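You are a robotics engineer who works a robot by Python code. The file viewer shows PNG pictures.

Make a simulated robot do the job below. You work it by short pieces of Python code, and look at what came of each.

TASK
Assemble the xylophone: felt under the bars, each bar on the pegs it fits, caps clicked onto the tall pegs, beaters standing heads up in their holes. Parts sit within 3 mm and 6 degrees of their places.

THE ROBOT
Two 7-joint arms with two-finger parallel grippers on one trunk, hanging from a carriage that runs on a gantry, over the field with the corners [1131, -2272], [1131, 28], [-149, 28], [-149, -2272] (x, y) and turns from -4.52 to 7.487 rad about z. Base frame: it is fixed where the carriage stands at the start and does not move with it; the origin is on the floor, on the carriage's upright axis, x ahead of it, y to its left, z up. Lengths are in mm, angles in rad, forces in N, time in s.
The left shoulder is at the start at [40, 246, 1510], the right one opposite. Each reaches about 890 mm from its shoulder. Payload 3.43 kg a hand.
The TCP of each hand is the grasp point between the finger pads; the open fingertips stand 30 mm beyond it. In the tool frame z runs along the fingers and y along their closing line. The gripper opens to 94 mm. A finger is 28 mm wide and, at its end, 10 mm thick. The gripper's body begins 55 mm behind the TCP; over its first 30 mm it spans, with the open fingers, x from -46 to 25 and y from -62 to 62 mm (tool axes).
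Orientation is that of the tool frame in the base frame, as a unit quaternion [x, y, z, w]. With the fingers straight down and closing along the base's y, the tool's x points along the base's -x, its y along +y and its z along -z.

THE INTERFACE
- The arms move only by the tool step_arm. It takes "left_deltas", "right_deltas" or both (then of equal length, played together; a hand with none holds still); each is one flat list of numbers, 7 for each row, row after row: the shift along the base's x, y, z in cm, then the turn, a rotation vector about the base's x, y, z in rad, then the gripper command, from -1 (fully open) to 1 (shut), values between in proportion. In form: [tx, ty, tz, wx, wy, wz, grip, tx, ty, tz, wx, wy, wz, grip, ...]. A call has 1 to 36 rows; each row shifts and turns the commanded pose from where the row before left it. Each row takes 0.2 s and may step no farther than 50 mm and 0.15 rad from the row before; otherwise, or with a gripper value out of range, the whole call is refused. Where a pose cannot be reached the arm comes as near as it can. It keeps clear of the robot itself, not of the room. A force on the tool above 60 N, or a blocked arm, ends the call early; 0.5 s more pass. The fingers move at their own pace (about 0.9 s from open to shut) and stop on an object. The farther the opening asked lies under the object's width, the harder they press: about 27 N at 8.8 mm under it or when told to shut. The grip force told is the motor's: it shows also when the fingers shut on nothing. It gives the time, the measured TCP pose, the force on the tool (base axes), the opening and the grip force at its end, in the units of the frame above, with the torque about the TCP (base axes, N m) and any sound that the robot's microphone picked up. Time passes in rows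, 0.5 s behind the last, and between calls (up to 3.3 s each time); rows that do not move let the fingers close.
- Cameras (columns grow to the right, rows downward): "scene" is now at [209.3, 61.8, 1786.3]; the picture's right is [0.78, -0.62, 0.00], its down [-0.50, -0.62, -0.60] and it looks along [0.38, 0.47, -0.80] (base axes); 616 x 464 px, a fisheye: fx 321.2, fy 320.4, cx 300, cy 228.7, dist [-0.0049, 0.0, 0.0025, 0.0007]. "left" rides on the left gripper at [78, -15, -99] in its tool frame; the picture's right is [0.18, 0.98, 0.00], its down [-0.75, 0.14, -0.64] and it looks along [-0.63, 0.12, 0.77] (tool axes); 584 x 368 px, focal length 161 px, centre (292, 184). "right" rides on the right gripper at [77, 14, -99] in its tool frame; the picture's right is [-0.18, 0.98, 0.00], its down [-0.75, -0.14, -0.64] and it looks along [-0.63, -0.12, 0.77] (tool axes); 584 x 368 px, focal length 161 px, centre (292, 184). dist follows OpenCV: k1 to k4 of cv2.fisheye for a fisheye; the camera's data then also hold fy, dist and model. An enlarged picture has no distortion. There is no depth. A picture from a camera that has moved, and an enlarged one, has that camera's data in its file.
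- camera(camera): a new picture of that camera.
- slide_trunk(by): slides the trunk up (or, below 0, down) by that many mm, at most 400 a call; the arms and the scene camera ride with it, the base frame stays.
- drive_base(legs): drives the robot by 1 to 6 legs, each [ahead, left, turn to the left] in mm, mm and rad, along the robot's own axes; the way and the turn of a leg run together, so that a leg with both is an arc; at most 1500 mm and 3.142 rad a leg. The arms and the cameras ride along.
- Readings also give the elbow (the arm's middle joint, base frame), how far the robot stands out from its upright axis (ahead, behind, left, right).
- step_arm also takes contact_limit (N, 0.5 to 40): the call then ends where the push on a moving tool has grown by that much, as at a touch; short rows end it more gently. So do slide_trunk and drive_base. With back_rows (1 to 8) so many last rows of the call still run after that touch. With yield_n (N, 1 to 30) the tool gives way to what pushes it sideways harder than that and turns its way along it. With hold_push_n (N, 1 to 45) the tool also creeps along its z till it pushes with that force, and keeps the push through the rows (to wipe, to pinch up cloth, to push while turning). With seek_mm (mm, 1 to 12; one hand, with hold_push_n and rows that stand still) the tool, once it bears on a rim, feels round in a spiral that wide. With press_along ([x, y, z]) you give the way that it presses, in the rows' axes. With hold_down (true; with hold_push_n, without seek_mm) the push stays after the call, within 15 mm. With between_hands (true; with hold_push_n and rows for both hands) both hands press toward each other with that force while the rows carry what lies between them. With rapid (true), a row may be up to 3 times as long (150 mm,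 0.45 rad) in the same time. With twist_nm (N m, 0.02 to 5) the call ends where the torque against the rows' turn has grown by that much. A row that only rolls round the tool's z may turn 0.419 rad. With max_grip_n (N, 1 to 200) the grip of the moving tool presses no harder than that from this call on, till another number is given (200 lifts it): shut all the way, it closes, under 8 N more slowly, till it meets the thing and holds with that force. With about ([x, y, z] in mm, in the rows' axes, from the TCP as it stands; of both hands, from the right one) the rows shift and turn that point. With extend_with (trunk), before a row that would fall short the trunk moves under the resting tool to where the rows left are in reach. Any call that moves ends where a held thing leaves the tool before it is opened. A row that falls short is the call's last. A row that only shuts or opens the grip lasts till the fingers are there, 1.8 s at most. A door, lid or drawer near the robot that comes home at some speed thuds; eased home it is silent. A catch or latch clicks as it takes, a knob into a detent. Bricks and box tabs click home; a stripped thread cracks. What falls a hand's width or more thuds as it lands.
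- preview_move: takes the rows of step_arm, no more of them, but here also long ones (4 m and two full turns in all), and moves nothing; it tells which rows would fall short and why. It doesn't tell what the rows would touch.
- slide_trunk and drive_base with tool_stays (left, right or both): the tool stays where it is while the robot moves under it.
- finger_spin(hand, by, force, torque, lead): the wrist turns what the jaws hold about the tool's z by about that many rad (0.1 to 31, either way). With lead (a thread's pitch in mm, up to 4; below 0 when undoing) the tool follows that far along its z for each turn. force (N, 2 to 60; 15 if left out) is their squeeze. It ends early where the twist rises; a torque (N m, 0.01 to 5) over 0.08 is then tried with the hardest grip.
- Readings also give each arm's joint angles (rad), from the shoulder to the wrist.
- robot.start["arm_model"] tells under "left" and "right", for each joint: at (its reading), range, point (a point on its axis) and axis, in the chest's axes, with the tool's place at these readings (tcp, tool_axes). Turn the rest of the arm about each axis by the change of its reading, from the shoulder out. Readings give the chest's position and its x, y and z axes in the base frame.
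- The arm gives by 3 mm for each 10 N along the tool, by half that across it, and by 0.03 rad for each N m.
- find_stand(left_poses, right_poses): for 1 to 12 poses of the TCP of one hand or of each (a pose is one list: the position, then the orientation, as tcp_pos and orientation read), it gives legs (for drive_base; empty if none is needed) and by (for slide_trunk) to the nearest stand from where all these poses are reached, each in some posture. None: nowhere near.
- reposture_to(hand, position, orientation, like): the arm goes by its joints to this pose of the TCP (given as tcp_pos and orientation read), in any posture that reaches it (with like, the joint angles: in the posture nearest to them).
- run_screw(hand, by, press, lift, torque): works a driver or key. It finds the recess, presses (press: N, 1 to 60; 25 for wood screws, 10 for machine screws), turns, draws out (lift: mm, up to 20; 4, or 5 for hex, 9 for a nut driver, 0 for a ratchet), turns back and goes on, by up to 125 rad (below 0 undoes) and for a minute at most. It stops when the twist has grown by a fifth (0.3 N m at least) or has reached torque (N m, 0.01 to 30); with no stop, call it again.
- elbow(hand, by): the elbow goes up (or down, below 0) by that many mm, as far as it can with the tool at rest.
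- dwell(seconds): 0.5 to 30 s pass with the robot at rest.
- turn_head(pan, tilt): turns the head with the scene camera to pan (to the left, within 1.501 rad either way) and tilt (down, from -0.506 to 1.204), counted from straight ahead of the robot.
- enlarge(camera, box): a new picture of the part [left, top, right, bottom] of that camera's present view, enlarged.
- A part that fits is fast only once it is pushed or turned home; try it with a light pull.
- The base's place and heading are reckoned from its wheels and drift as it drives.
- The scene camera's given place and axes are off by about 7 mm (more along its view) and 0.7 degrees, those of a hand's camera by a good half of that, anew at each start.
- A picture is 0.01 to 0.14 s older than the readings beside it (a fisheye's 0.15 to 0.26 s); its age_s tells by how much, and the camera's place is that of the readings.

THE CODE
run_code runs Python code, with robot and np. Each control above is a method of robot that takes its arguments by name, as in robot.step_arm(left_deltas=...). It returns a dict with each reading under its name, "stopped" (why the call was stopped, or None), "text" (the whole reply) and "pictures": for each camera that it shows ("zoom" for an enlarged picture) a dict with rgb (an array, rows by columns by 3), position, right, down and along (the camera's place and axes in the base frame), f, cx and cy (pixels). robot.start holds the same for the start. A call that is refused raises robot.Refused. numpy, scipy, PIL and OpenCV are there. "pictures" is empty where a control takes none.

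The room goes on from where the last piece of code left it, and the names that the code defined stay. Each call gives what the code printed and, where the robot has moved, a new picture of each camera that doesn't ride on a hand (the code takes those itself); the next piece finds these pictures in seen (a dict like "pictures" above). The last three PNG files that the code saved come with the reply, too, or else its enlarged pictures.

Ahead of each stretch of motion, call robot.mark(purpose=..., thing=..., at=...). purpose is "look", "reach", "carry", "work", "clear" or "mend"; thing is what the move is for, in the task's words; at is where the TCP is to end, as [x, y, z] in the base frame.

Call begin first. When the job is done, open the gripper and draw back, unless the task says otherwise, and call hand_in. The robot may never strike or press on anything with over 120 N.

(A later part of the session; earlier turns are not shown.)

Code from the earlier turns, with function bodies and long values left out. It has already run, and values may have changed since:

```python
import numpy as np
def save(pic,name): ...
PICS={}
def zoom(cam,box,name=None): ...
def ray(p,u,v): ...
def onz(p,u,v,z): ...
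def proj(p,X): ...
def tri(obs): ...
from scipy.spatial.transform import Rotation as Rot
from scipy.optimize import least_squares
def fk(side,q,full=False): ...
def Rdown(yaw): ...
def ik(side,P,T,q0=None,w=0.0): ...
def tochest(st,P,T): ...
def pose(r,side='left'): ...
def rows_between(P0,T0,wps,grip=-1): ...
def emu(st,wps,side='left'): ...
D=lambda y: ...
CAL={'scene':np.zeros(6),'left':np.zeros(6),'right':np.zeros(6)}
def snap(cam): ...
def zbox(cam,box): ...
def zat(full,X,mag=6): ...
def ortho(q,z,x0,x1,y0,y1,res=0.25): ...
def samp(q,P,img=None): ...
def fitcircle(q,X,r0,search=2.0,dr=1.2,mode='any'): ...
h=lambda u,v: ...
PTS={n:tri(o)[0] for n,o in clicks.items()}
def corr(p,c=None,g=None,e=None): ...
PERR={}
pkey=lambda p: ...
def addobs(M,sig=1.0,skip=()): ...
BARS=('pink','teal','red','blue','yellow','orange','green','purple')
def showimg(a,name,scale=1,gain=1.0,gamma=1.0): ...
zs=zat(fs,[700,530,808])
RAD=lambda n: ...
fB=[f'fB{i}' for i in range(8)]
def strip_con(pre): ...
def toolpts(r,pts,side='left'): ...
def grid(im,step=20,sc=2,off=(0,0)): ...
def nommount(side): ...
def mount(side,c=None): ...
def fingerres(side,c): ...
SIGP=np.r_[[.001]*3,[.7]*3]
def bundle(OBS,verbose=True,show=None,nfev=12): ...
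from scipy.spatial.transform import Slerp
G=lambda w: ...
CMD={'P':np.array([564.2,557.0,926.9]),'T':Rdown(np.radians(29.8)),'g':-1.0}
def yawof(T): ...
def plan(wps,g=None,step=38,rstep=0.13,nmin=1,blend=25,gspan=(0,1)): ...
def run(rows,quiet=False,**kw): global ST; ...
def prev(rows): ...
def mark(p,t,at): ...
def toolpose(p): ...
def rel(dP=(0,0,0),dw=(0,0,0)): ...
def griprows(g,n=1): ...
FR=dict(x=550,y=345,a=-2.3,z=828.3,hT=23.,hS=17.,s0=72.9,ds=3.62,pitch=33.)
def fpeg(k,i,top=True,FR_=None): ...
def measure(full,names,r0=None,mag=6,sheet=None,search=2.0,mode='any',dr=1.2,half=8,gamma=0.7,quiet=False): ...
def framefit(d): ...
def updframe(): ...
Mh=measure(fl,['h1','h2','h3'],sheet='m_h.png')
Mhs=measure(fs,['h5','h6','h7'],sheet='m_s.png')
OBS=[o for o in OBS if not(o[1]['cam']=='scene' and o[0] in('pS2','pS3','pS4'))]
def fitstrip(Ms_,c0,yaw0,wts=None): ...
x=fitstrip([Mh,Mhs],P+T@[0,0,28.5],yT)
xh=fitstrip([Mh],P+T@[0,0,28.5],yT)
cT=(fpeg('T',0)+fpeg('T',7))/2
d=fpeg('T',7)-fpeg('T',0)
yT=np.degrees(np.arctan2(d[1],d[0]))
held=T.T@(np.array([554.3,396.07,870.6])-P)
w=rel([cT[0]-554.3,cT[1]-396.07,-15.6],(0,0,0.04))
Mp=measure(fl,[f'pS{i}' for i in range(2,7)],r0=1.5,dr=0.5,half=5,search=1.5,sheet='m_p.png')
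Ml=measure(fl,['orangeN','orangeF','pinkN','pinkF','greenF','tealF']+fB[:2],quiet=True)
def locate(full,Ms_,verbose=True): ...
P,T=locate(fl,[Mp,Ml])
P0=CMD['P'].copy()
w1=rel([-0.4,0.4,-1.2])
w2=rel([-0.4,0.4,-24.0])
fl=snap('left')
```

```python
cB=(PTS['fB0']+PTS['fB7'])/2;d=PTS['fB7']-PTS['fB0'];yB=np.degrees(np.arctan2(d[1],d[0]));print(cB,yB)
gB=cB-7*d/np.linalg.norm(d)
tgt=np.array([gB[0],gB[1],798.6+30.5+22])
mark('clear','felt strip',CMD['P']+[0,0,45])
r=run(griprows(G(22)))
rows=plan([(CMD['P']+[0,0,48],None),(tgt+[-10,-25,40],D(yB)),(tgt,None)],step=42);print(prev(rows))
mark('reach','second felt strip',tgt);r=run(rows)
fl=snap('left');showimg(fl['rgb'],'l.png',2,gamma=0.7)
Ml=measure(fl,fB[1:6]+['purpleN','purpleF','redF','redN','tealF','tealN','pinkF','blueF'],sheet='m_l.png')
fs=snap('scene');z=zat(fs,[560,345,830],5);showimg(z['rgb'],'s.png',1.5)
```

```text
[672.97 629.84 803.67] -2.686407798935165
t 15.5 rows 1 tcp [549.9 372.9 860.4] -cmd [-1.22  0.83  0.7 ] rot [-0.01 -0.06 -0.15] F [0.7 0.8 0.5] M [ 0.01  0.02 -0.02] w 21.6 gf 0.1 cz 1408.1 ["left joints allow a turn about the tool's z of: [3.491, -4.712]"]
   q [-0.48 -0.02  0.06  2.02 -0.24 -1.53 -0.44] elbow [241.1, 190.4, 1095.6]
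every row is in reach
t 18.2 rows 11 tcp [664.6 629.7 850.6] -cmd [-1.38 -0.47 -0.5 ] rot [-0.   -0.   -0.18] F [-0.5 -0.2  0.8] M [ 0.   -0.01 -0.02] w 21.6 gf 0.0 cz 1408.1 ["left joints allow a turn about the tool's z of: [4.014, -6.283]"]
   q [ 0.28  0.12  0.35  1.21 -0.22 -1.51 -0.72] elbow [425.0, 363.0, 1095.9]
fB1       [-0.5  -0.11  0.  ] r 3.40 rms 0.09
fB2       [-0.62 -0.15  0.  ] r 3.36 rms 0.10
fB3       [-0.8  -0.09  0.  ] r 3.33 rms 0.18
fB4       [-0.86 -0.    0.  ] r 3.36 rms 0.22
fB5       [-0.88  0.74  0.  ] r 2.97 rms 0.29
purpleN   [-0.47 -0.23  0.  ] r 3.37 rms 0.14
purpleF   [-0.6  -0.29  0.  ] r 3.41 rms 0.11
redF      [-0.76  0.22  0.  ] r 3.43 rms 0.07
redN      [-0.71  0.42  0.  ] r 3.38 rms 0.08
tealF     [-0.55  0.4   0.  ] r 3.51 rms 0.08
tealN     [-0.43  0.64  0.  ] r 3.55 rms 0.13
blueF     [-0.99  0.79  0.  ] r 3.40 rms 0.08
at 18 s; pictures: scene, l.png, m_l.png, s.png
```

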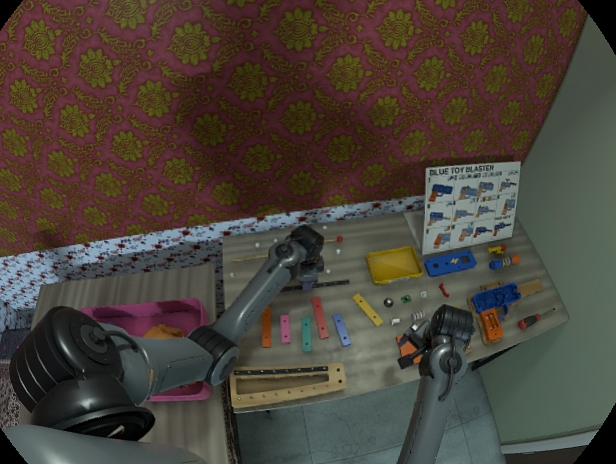

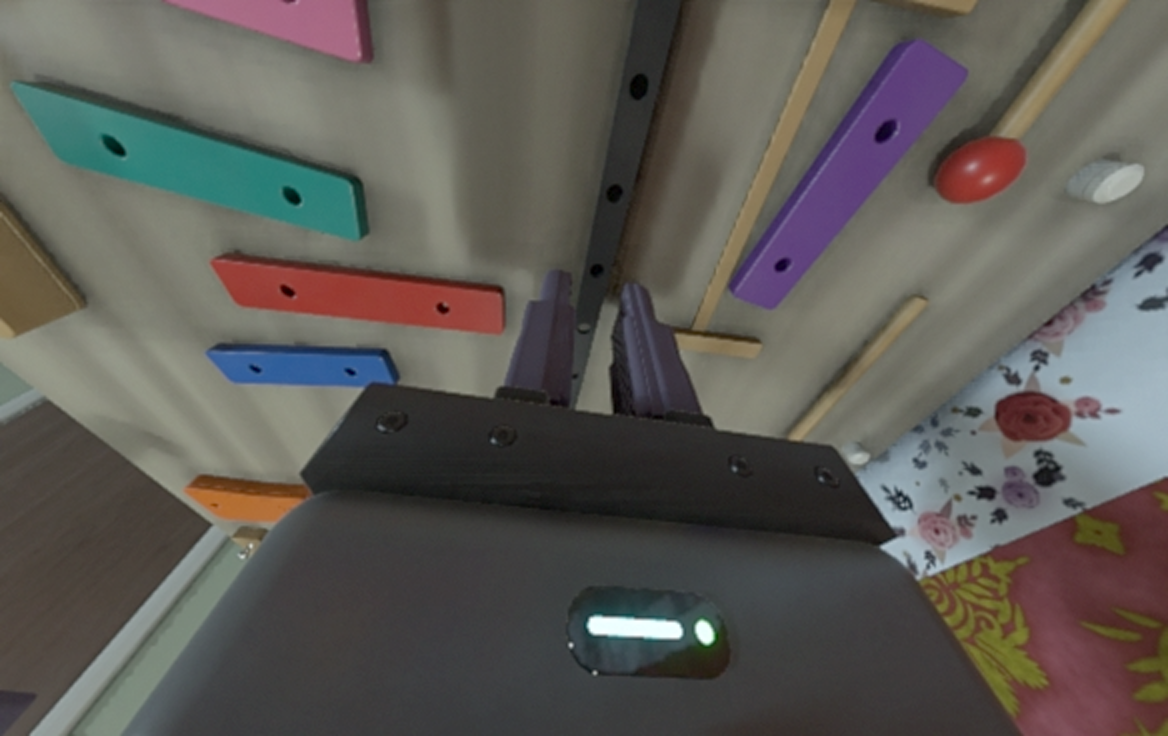

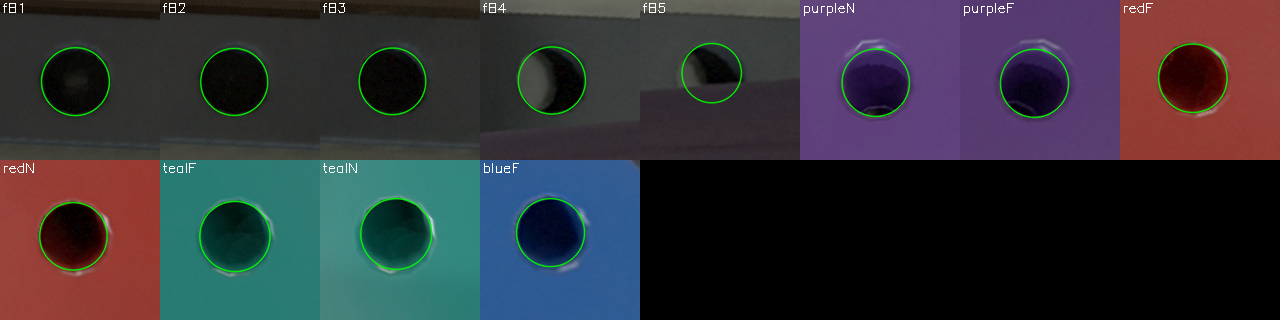

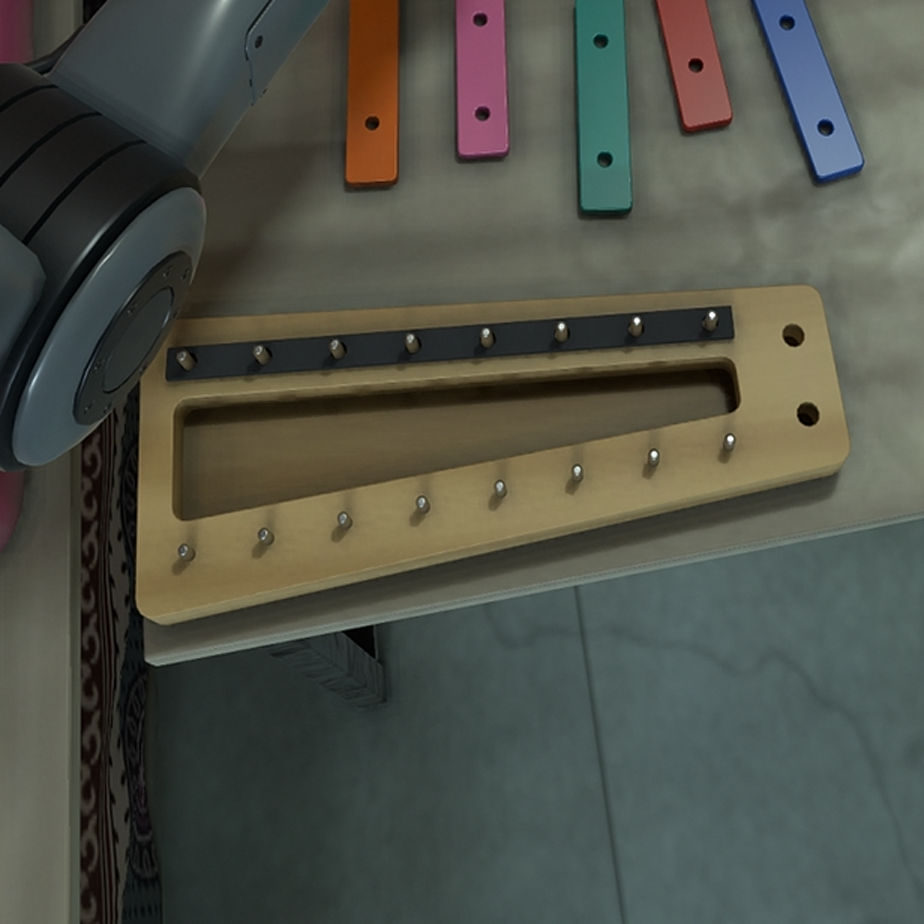

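```python
addobs(Ml,sig=1.5,skip=('fB5',));bundle(OBS,verbose=False);updframe();print(CAL)
P,T=toolpose(fl);print(P,P-CMD['P'],np.degrees(Rot.from_matrix(T@CMD['T'].T).as_rotvec()))
for n in fB[::7]:print(n,T.T@(PTS[n]-P))
H1=zat(fl,[665,700,803],4);H2=zat(fl,[590,700,803],3);H3=zat(fl,[590,775,806],3);H4=zat(fl,[690,790,803],3)
PICS.update(H1=H1,H2=H2,H3=H3,H4=H4)
showimg(np.vstack([np.hstack([H1['rgb'],H2['rgb']]),np.hstack([H3['rgb'],H4['rgb']])]),'a.png',1.2,gamma=0.8)
```

```text
{'x': 550.43, 'y': 341.48, 'a': -2.22, 'z': 828.31, 'hT': 21.9, 'hS': 14.73, 's0': 72.9, 'ds': 3.62, 'pitch': 33.0}
{'scene': array([ 0.01, -0.01,  0.02,  1.5 ,  1.67,  0.47]), 'left': array([-0.  , -0.  , -0.01, -3.3 ,  5.11,  6.14]), 'right': array([ 0.  , -0.  ,  0.01, -3.46, -0.14,  1.42])}
[665.76 629.8  851.04] [-0.22 -0.37 -0.06] [-0.16 -0.01 -0.13]
fB0 [108.4    0.2   47.58]
fB7 [-122.53    0.78   47.37]
at 18 s; pictures: a.png
```

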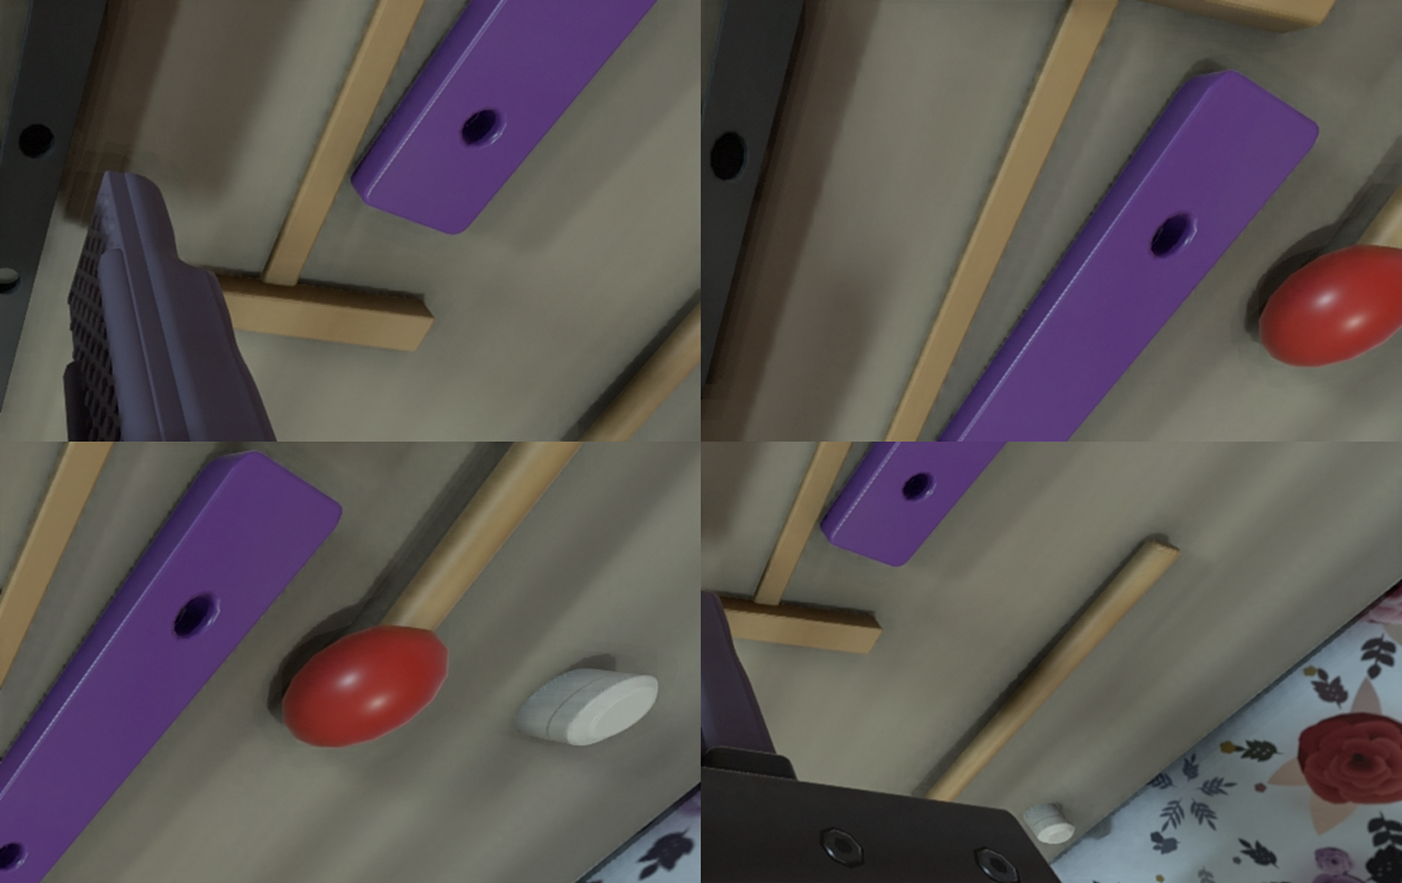

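```python
w=rel(T@[0,0.45,0]+[0,0,-21.2],(0.1,0,0.14));mark('reach','second felt strip',w[0])
r=run(plan([w],step=8),contact_limit=4)
if r['stopped']:r=run([[0,0,0.07,0,0,0,CMD['g']]])
r=run(griprows(1))
cS=(fpeg('S',0)+fpeg('S',7))/2;d=fpeg('S',7)-fpeg('S',0);yS=np.degrees(np.arctan2(d[1],d[0]));print(cS,yS)
tgt=cS-7.06*d/np.linalg.norm(d)+[0,0,31.6+3.5]
rows=plan([(CMD['P']+[0,0,45],None),(CMD['P']+[-35,-90,85],None),(tgt+[8,25,38],D(yS)),(tgt,None)],step=38,blend=20);print(prev(rows))
if 9<r['left_gripper_width']<15:
    mark('carry','second felt strip',tgt);r=run(rows)
    fl=snap('left');showimg(fl['rgb'],'l.png',2,gamma=0.7)
    Mp=measure(fl,[f'pT{i}' for i in range(1,6)],r0=1.5,dr=0.5,half=5,search=2,sheet='m_p.png');print()
    Ml=measure(fl,['orangeN','orangeF','pinkN','pinkF','greenF','tealF'],quiet=True)
    P,T=locate(fl,[Mp,Ml]);print(P,P-CMD['P'],yawof(T))
    showimg(np.hstack([zat(fl,fpeg('S',i))['rgb'][:,150:440] for i in(1,2,3)]),'a.png',1.5,gamma=0.7)
```

```text
t 19.6 rows 4 tcp [664.2 630.6 830.9] -cmd [-1.8  -0.02  1.  ] rot [-0.21  0.   -0.32] F [-0.2  0.3  0.9] M [0.   0.03 0.03] w 21.6 gf 0.0 cz 1408.1 ["left joints allow a turn about the tool's z of: [4.712, -6.283]"]
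   q [ 0.29  0.13  0.34  1.13 -0.21 -1.44 -0.72] elbow [427.9, 368.0, 1095.7]
t 20.3 rows 1 tcp [664.2 630.7 830.9] -cmd [-1.8   0.08  1.  ] rot [-0.21  0.   -0.32] F [-0.1 -0.7 -0.4] M [ 0.   -0.01  0.  ] w 11.8 gf 27.1 cz 1408.1 ["left joints allow a turn about the tool's z of: [4.712, -6.283]"]
   q [ 0.29  0.13  0.34  1.13 -0.21 -1.44 -0.72] elbow [427.9, 368.0, 1095.7]
[549.26 311.39 843.04] 0.9241804253063403
every row is in reach
t 23.4 rows 13 tcp [541.4 311.4 878.4] -cmd [-0.8   0.12  0.26] rot [-0.11 -0.   -0.24] F [0.7 0.1 0.1] M [-0.03  0.05  0.02] w 11.8 gf 27.1 cz 1408.1 ["left joints allow a turn about the tool's z of: [3.665, -4.189]"]
   q [-0.58  0.1  -0.14  2.13 -0.22 -1.54 -0.12] elbow [196.9, 202.1, 1107.4]
pT1       [ 0.91 -0.1   0.  ] r 1.30 rms 0.26
pT2       [ 0.7  -0.29  0.  ] r 1.24 rms 0.07
pT3       [ 0.35 -0.33  0.  ] r 1.23 rms 0.03
pT4       [ 0.01 -0.33  0.  ] r 1.27 rms 0.04
pT5       [-0.16 -0.55  0.  ] r 1.54 rms 0.18

pose err [-0.01  0.12  0.04] [-0.46 -0.13 -1.22] rms mm 0.114 max 0.29
[542.23 310.51 878.33] [ 0.03 -0.76  0.19] 0.6863139837532143
at 23 s; pictures: scene, l.png, m_p.png, a.png
```

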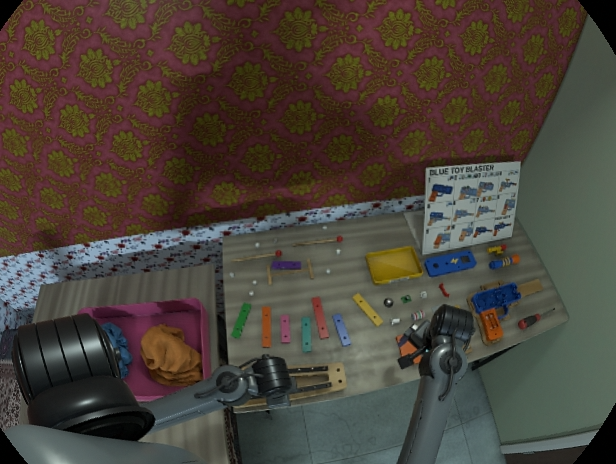

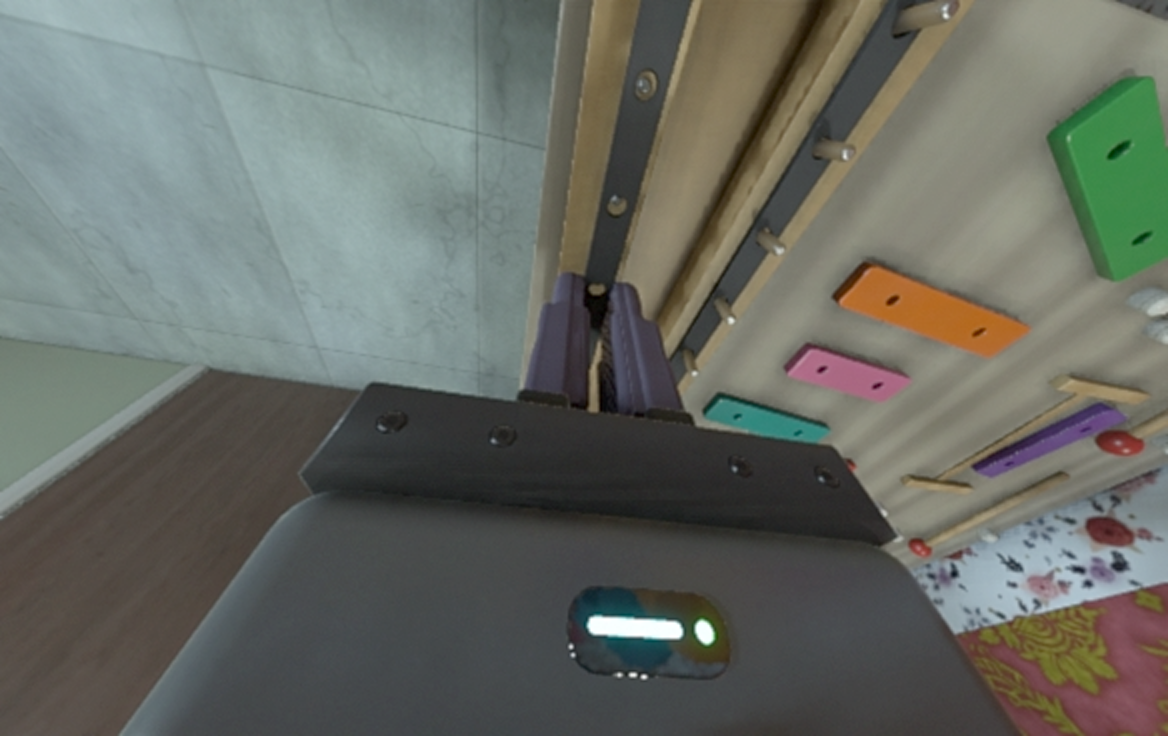

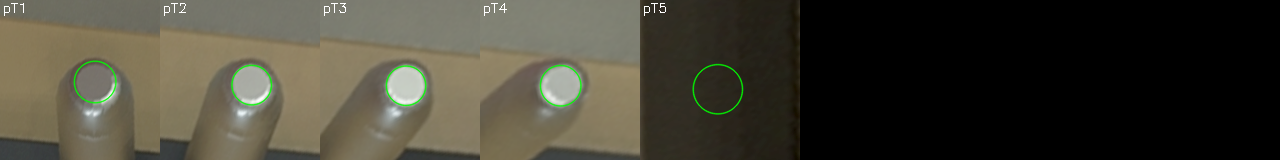

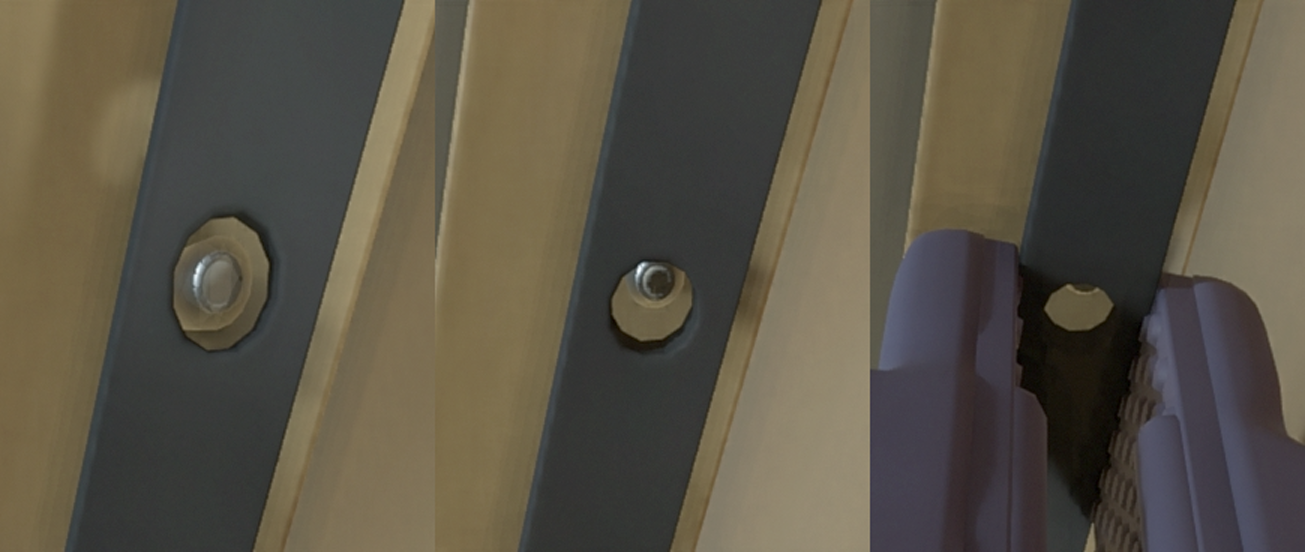

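```python
Mp.pop('pT5',None)
Mp2=measure(fl,['pS1'],r0=1.3,dr=0.4,half=5,search=1.5,sheet='m_p.png')
P,T=locate(fl,[Mp,Mp2,Ml]);print(P,P-CMD['P'],yawof(T))
for i in range(8):PTS[f'h{i}']=P+T@[-(i-3.5)*33.05-7,0,29]
Mh=measure(fl,['h1','h2','h3'],r0=3,sheet='m_h.png')
fs=snap('scene');Ms2=measure(fs,['holeN','holeF','redN','redF','blueN','blueF','tealN','tealF'],quiet=True);locate(fs,[Ms2])
Mhs=measure(fs,['h6','h7'],r0=3,sheet='m_s.png')
for MM in([Mh],[Mh,Mhs]):
    x=fitstrip(MM,P+T@[-7,0,29],yS);print(x[:3],np.degrees(x[3:]),'in tool',T.T@(x[:3]-P),'err',x[:3]-cS,np.degrees(x[3])-yS)
```

```text
pS1       [-0.02 -0.17  0.  ] r 1.39 rms 0.14
pose err [-0.01  0.13  0.05] [-0.45 -0.14 -1.14] rms mm 0.109 max 0.28
[542.25 310.55 878.25] [ 0.05 -0.73  0.11] 0.6839701879815075
h1        [ 0.16 -0.02  0.  ] r 3.10 rms 0.20
h2        [ 0.36 -0.08  0.  ] r 2.95 rms 0.19
h3        [0.25 0.01 0.  ] r 2.65 rms 0.30
pose err [0.01 0.02 0.03] [ 0.12 -0.12 -0.09] rms mm 0.099 max 0.16
h6        [0.71 0.33 0.  ] r 2.65 rms 0.20
h7        [0.52 0.3  0.  ] r 2.70 rms 0.18
res [-0.03  0.02  0.08 -0.06 -0.04  0.04 -0.08]
[549.45 310.56 849.31] [ 0.76 -0.45] in tool [-7.2  -0.02 28.93] err [ 0.19 -0.83  6.27] -0.16785612134128725
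res [-0.13  0.25  0.11 -0.08 -0.01  0.18 -0.37  0.15 -0.08 -0.03  0.11]
[549.53 310.6  849.74] [0.7  0.62] in tool [-7.29  0.01 28.5 ] err [ 0.27 -0.79  6.7 ] -0.21983356479105887
at 23 s; pictures: m_p.png, m_h.png, m_s.png
```

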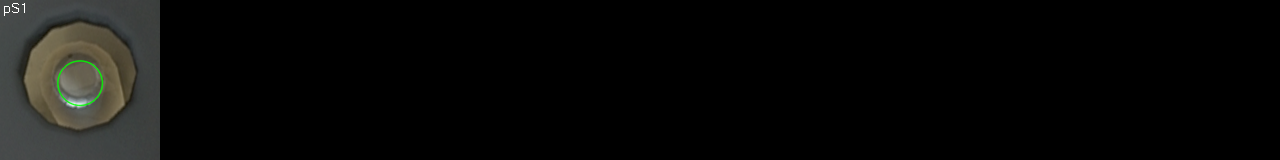

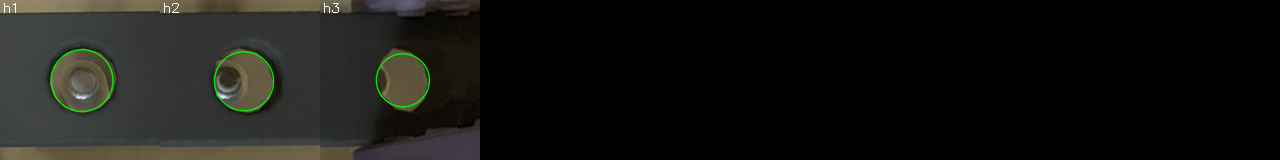

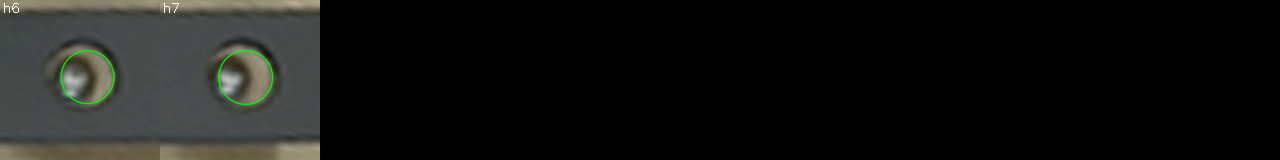

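```python
P0=CMD['P'].copy()
w1=rel([-0.25,0.7,-2.0],(0,0,0.2));w2=rel([-0.25,0.7,-18.9],(0,0,0.2))
mark('carry','second felt strip',w2[0]);r=run(plan([w1,w2],step=5,blend=0.5),contact_limit=4)
print('went',CMD['P']-P0)
fl=snap('left')
showimg(np.hstack([zat(fl,fpeg('S',i)-[0,0,8])['rgb'][:,150:440] for i in(1,2,3)]),'a.png',1.5,gamma=0.7)
# bar sizes from earlier pictures
showimg(ortho(corr(zs),807.5,560,870,410,600,0.25),'b.png')
```

```text
t 24.9 rows 6 tcp [540.6 310.5 860.4] -cmd [-1.35 -1.48  1.16] rot [-0.11 -0.   -0.09] F [ 0.2  0.8 -0.6] M [ 0.02 -0.01 -0.05] w 11.8 gf 27.5 cz 1408.1 ["left joints allow a turn about the tool's z of: [3.84, -4.363]"]
   q [-0.56  0.11 -0.15  2.07 -0.21 -1.5  -0.1 ] elbow [198.3, 209.3, 1108.1]
went [ -0.25   0.7  -18.9 ]
at 25 s; pictures: scene, a.png, b.png
```

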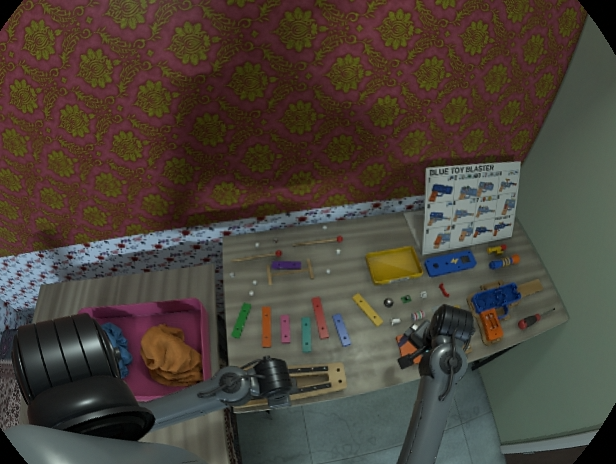

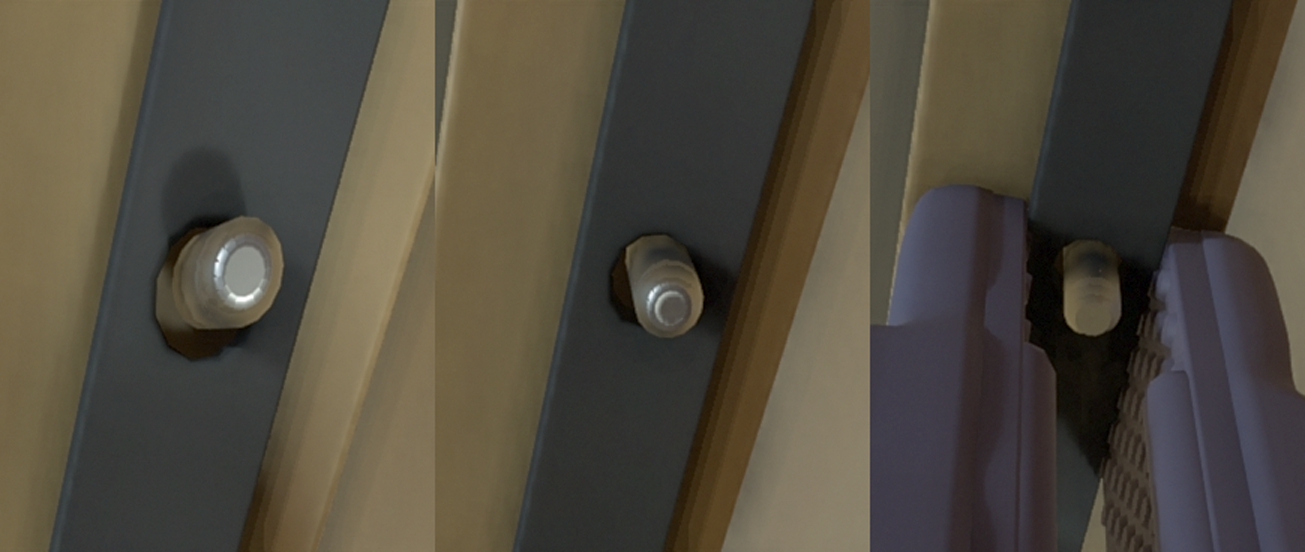

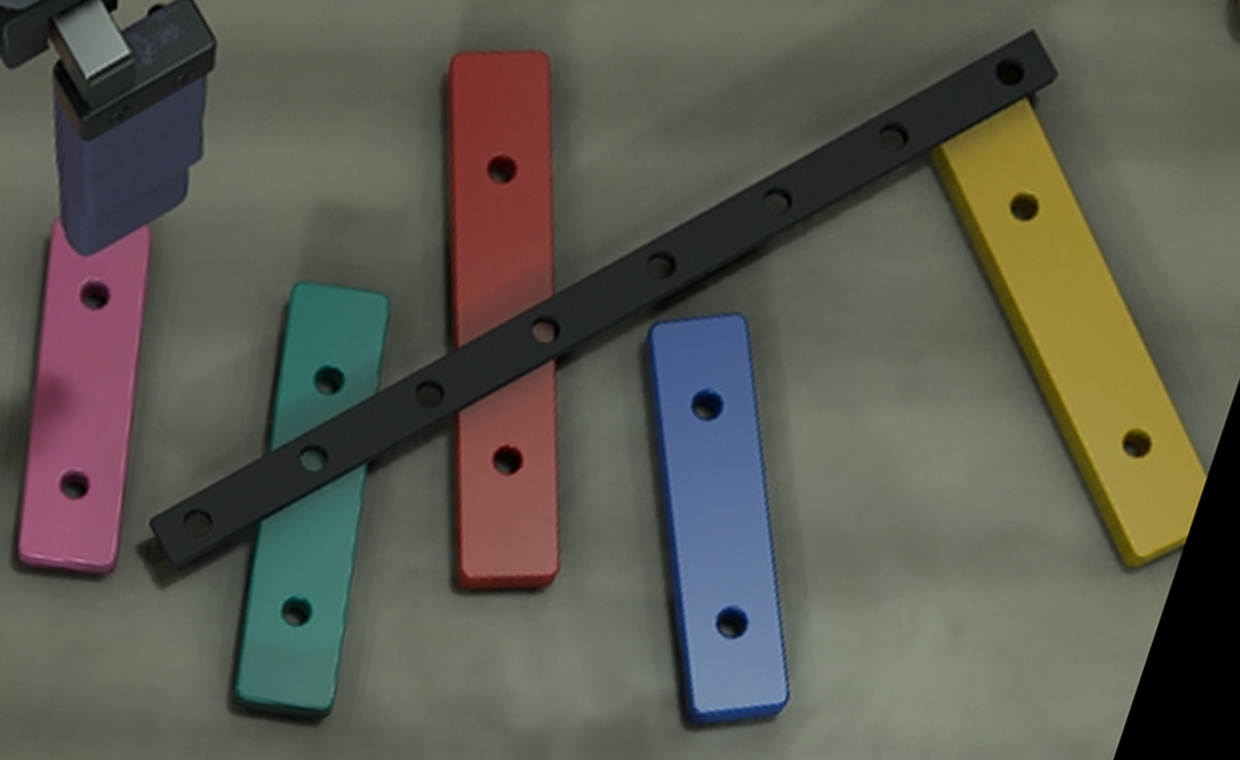

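```python
SLOT={'red':0,'orange':1,'yellow':2,'green':3,'teal':4,'blue':5,'purple':6,'pink':7}
ZTOP=807.5
def barpose(b):
    N,Fh=PTS[b+'N'],PTS[b+'F'];d=Fh-N;return (N+Fh)/2,np.degrees(np.arctan2(d[1],d[0]))
def hidden(full,X,w,boxes=()):
    P,T=toolpose(full);o=T.T@(corr(full)['position']-P)
    B=[([-16,w/2-.5,-55],[16,w/2+17,31]),([-16,-w/2-17,-55],[16,-w/2+.5,31]),([-46,-64,-90],[31,64,-53])]+list(boxes)
    for off in([0,0,0],[2.5,0,0],[-2.5,0,0],[0,2.5,0],[0,-2.5,0]):
        d=T.T@(X-P)+off-o
        for lo,hi in B:
            with np.errstate(divide='ignore'):t1=(np.array(lo)-o)/d;t2=(np.array(hi)-o)/d
            if max(np.minimum(t1,t2).max(),0)<min(np.maximum(t1,t2).min(),1):return True
    return False
def togo_bar(b,wrel,wopen=32,depth=4.0,lift=30,what='felt strip'):
    c,y=barpose(b);tgt=np.array([c[0],c[1],c[2]-depth+30.2])
    mark('clear',what,CMD['P']+[0,0,lift]);r=run(griprows(G(wrel)),quiet=True)
    up=CMD['P']+[0,0,lift+12];u=(up-tgt)[:2];u=u/np.linalg.norm(u)
    rows=plan([(up,None),(np.r_[tgt[:2]+u*25,max(tgt[2]+48,up[2]-15)],D(y)),(tgt+[0,0,16],None),(tgt+[0,0,8],None)],g=G(wopen),step=42,blend=18,gspan=(0.2,0.6))
    pv=prev(rows)
    if 'every row' not in pv:print(pv);return None
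    mark('reach',b+' bar',tgt);r=run(rows,contact_limit=None) if False else run(rows)
    return tgt,y
tg=togo_bar('teal',22,what='second felt strip')
fl=snap('left');showimg(fl['rgb'],'l.png',2,gamma=0.7)
vis=[n for n in PTS if n[:-1] in BARS and not hidden(fl,PTS[n],32) and np.linalg.norm(PTS[n]-CMD['P'])<140]
Ml=measure(fl,vis,sheet='m_l.png');P,T=locate(fl,[Ml]);print(P-CMD['P'],np.degrees(Rot.from_matrix(T@CMD['T'].T).as_rotvec()),[T.T@(PTS['teal'+k]-P) for k in'NF'])
```

```text
t 25.7 rows 1 tcp [540.7 310.5 860.4] -cmd [-1.25 -1.48  1.16] rot [-0.11 -0.   -0.09] F [-0.7  0.2 -0.4] M [ 0.   -0.02  0.01] w 21.9 gf 0.1 cz 1408.1 ["left joints allow a turn about the tool's z of: [3.84, -4.363]"]
t 29.2 rows 15 tcp [637.4 475.  840.5] -cmd [-0.76 -0.99 -1.16] rot [-0.24  0.1  -0.36] F [-0.3 -0.4 -0.2] M [-0.02 -0.02  0.01] w 31.9 gf 0.1 cz 1408.1 ["left joints allow a turn about the tool's z of: [5.76, -3.665]"]
   q [-0.08 -0.01  0.08  1.64  0.26 -1.55  0.56] elbow [353.9, 259.4, 1067.5]
pinkN     [-0.9   1.28  0.  ] r 3.48 rms 0.20
tealN     [-0.7  1.3  0. ] r 3.25 rms 0.20
tealF     [-0.61  1.46  0.  ] r 3.45 rms 0.16
redN      [-0.34  1.53  0.  ] r 3.51 rms 0.12
blueN     [0.08 1.21 0.  ] r 3.60 rms 0.19
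blueF     [-0.07  1.54  0.  ] r 3.48 rms 0.21
orangeN   [-0.8   1.38  0.  ] r 3.37 rms 0.09
pose err [-0.    0.05  0.02] [-0.64 -1.21 -0.22] rms mm 0.096 max 0.22
[ 0.19 -0.74 -0.53] [-0.28 -0.03 -0.24] [array([28.39,  0.21, 33.81]), array([-30.11,   0.46,  33.51])]
at 29 s; pictures: scene, l.png, m_l.png
```

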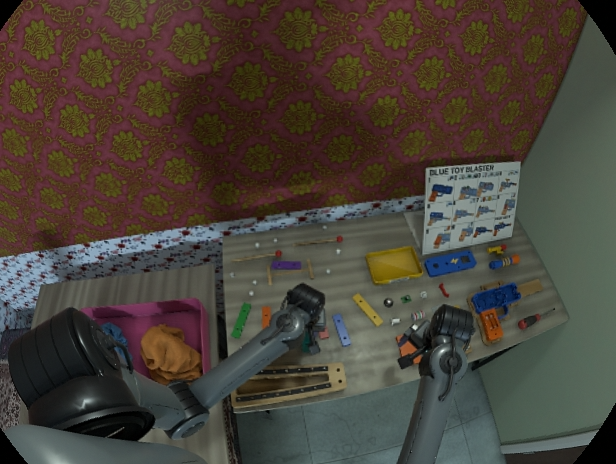

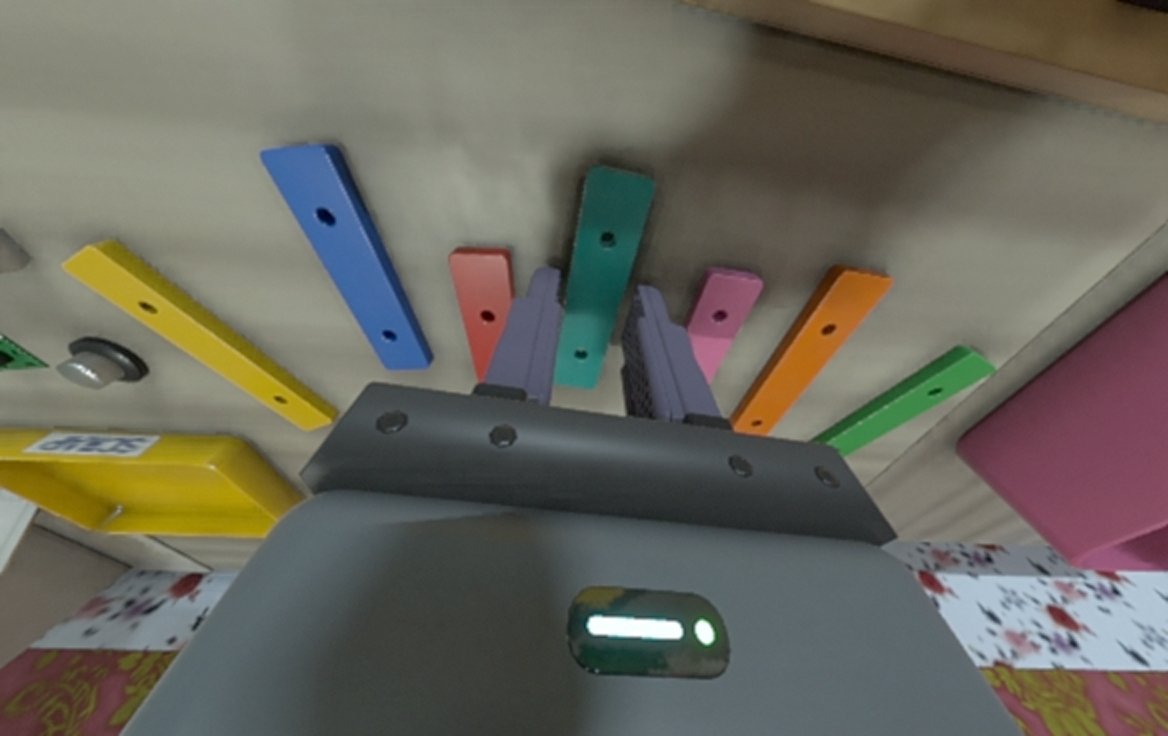

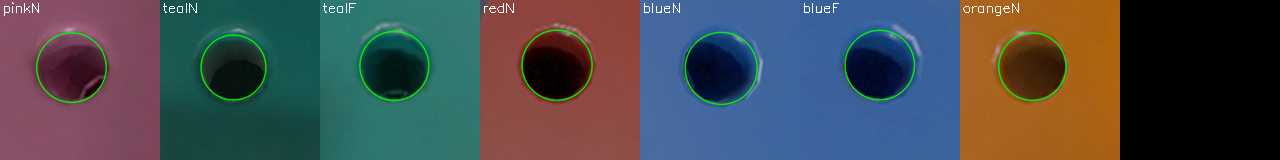

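```python
addobs(Ml,sig=1.5);bundle(OBS,verbose=False);updframe();print({k:np.r_[np.degrees(v[:3]),v[3:]] for k,v in CAL.items()})
def slot(i):
    a,b=fpeg('S',i),fpeg('T',i);c=(a+b)/2;return np.array([c[0],c[1],FR['z']+5]),FR['a']+90
def grab_bar(b,P,T,depth=4.3):
    c,y=barpose(b);l=T.T@(c-P)
    dP=T@[l[0],l[1],0];dP[2]=-(l[2]-(30-depth))
    w=rel(dP,(0,0,y-yawof(T)));mark('reach',b+' bar',w[0])
    rows=list(plan([w],step=6))+griprows(CMD['g'])*0
    r=run(rows,quiet=True)
    r=run(griprows(1),quiet=True);return r
def carry_bar(b,hover=2.5,depth=4.3,dP=(0,0,0)):
    c,y=slot(SLOT[b]);tgt=np.array([c[0],c[1],FR['z']+FR['hT']+hover+9+30-depth])+dP
    P0=CMD['P'];u=(P0-tgt)[:2];L=np.linalg.norm(u);u/=L
    wps=[(P0+[0,0,45],None),(np.r_[tgt[:2]+u*min(L*.6,max(L-50,60)),tgt[2]+22],None if L<0 else Slerp([0,1],Rot.from_matrix([CMD['T'],D(y)]))(0.45).as_matrix()),(np.r_[tgt[:2]+u*8,tgt[2]+16],D(y)),(tgt,None)]
    rows=plan(wps,step=38,blend=18);pv=prev(rows)
    if 'every row' not in pv:print(pv);return None
    mark('carry',b+' bar',tgt);return run(rows)
def hover_check(b,depth=4.3):
    global fl,Mp,Mh
    fl=snap('left');showimg(fl['rgb'],'l.png',2,gamma=0.7);i=SLOT[b];s=FR['s0']-FR['ds']*i;Lb=s/0.552
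    box=([-Lb/2,-12.5,30-depth],[Lb/2,12.5,39-depth])
    vis=[f'p{k}{j}' for k in'ST' for j in range(8) if abs(j-i)<=4 and not hidden(fl,fpeg(k,j),24,[box])]
    Mp=measure(fl,vis,r0=1.35,dr=0.45,half=5,search=2.25,sheet='m_p.png',quiet=True)
    P,T=locate(fl,[Mp]);print('tool-cmd',P-CMD['P'],np.degrees(Rot.from_matrix(T@CMD['T'].T).as_rotvec()))
    PTS['hN']=P+T@[s/2,0,30-depth];PTS['hF']=P+T@[-s/2,0,30-depth]
    Mh=measure(fl,['hN','hF'],r0=3.4,sheet='m_h.png')
    q=corr(fl);dN=Mh['hN'][2]-q['position'];dF=Mh['hF'][2]-q['position'];k=s/np.linalg.norm(dF-dN)
    k=1+(k-1)*0.6;N=q['position']+k*dN;Fh=q['position']+k*dF;c=(N+Fh)/2;y=np.degrees(np.arctan2(*(Fh-N)[[1,0]]))
    cs,ys=slot(i);print('bar in tool',T.T@(c-P),'err',(c-cs)[:2],'yaw err',round(y-ys,2),'bottom over felt',round(c[2]-9-cs[2],2),'tips',round(P[2]-30,1))
    return c,y,P,T
r=grab_bar('teal',*toolpose(fl))
if 22<r['left_gripper_width']<27:
    r=carry_bar('teal')
    if r:hc=hover_check('teal')
```

```text
{'x': 550.14, 'y': 341.51, 'a': -2.21, 'z': 828.72, 'hT': 21.86, 'hS': 14.67, 's0': 72.9, 'ds': 3.62, 'pitch': 33.0}
{'scene': array([ 0.65, -0.71,  0.98,  1.25,  1.79,  0.17]), 'left': array([-0.12, -0.01, -0.73, -3.33,  5.03,  5.63]), 'right': array([ 0.18, -0.12,  0.34, -3.55, -0.1 ,  1.11])}
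t 29.9 rows 2 tcp [636.1 476.4 834.5] -cmd [-1.81 -0.12  0.38] rot [-0.16  0.01 -0.1 ] F [-0.3 -0.3  0.8] M [ 0.   -0.02 -0.03] w 31.9 gf 0.0 cz 1408.1 ["left joints allow a turn about the tool's z of: [5.76, -2.443]"]
t 30.7 rows 1 tcp [636.1 476.4 834.5] -cmd [-1.81 -0.12  0.38] rot [-0.16  0.01 -0.1 ] F [-0.4  0.5 -0.1] M [-0.01 -0.01  0.  ] w 23.9 gf 27.1 cz 1408.1 ["left joints allow a turn about the tool's z of: [5.76, -2.443]"]
STOPPED: stopped in row 8 (left hand): the held thing left the tool; the commanded pose is now the measured one
t 32.7 rows 8 tcp [570.6 353.2 901. ] -cmd [0. 0. 0.] rot [0. 0. 0.] F [0.3 0.1 0.3] M [ 0.02 -0.01  0.  ] w 0.0 gf 21.2 cz 1408.1 ["left joints allow a turn about the tool's z of: [3.316, -2.618]", 'stopped in row 8 (left hand): the held thing left the tool; the commanded pose is now the measured one']
   q [-0.43  0.15 -0.24  2.11  0.39 -1.66  0.91] elbow [230.9, 239.8, 1092.8]
pose err [-0.02 -0.07 -0.  ] [-1.29  1.16 -1.33] rms mm 0.964 max 2.71
tool-cmd [2.07 0.31 0.2 ] [0.   0.01 0.01]
hN        [ 1.22 -1.12  0.  ] r 3.30 rms 0.25
hF        [-2.62 -0.78  0.  ] r 3.92 rms 0.22
bar in tool [ 1.19  0.6  25.33] err [ 5.57 11.52] yaw err 3.39 bottom over felt 33.14 tips 871.2
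at 33 s; pictures: scene, l.png, m_p.png, m_h.png
```

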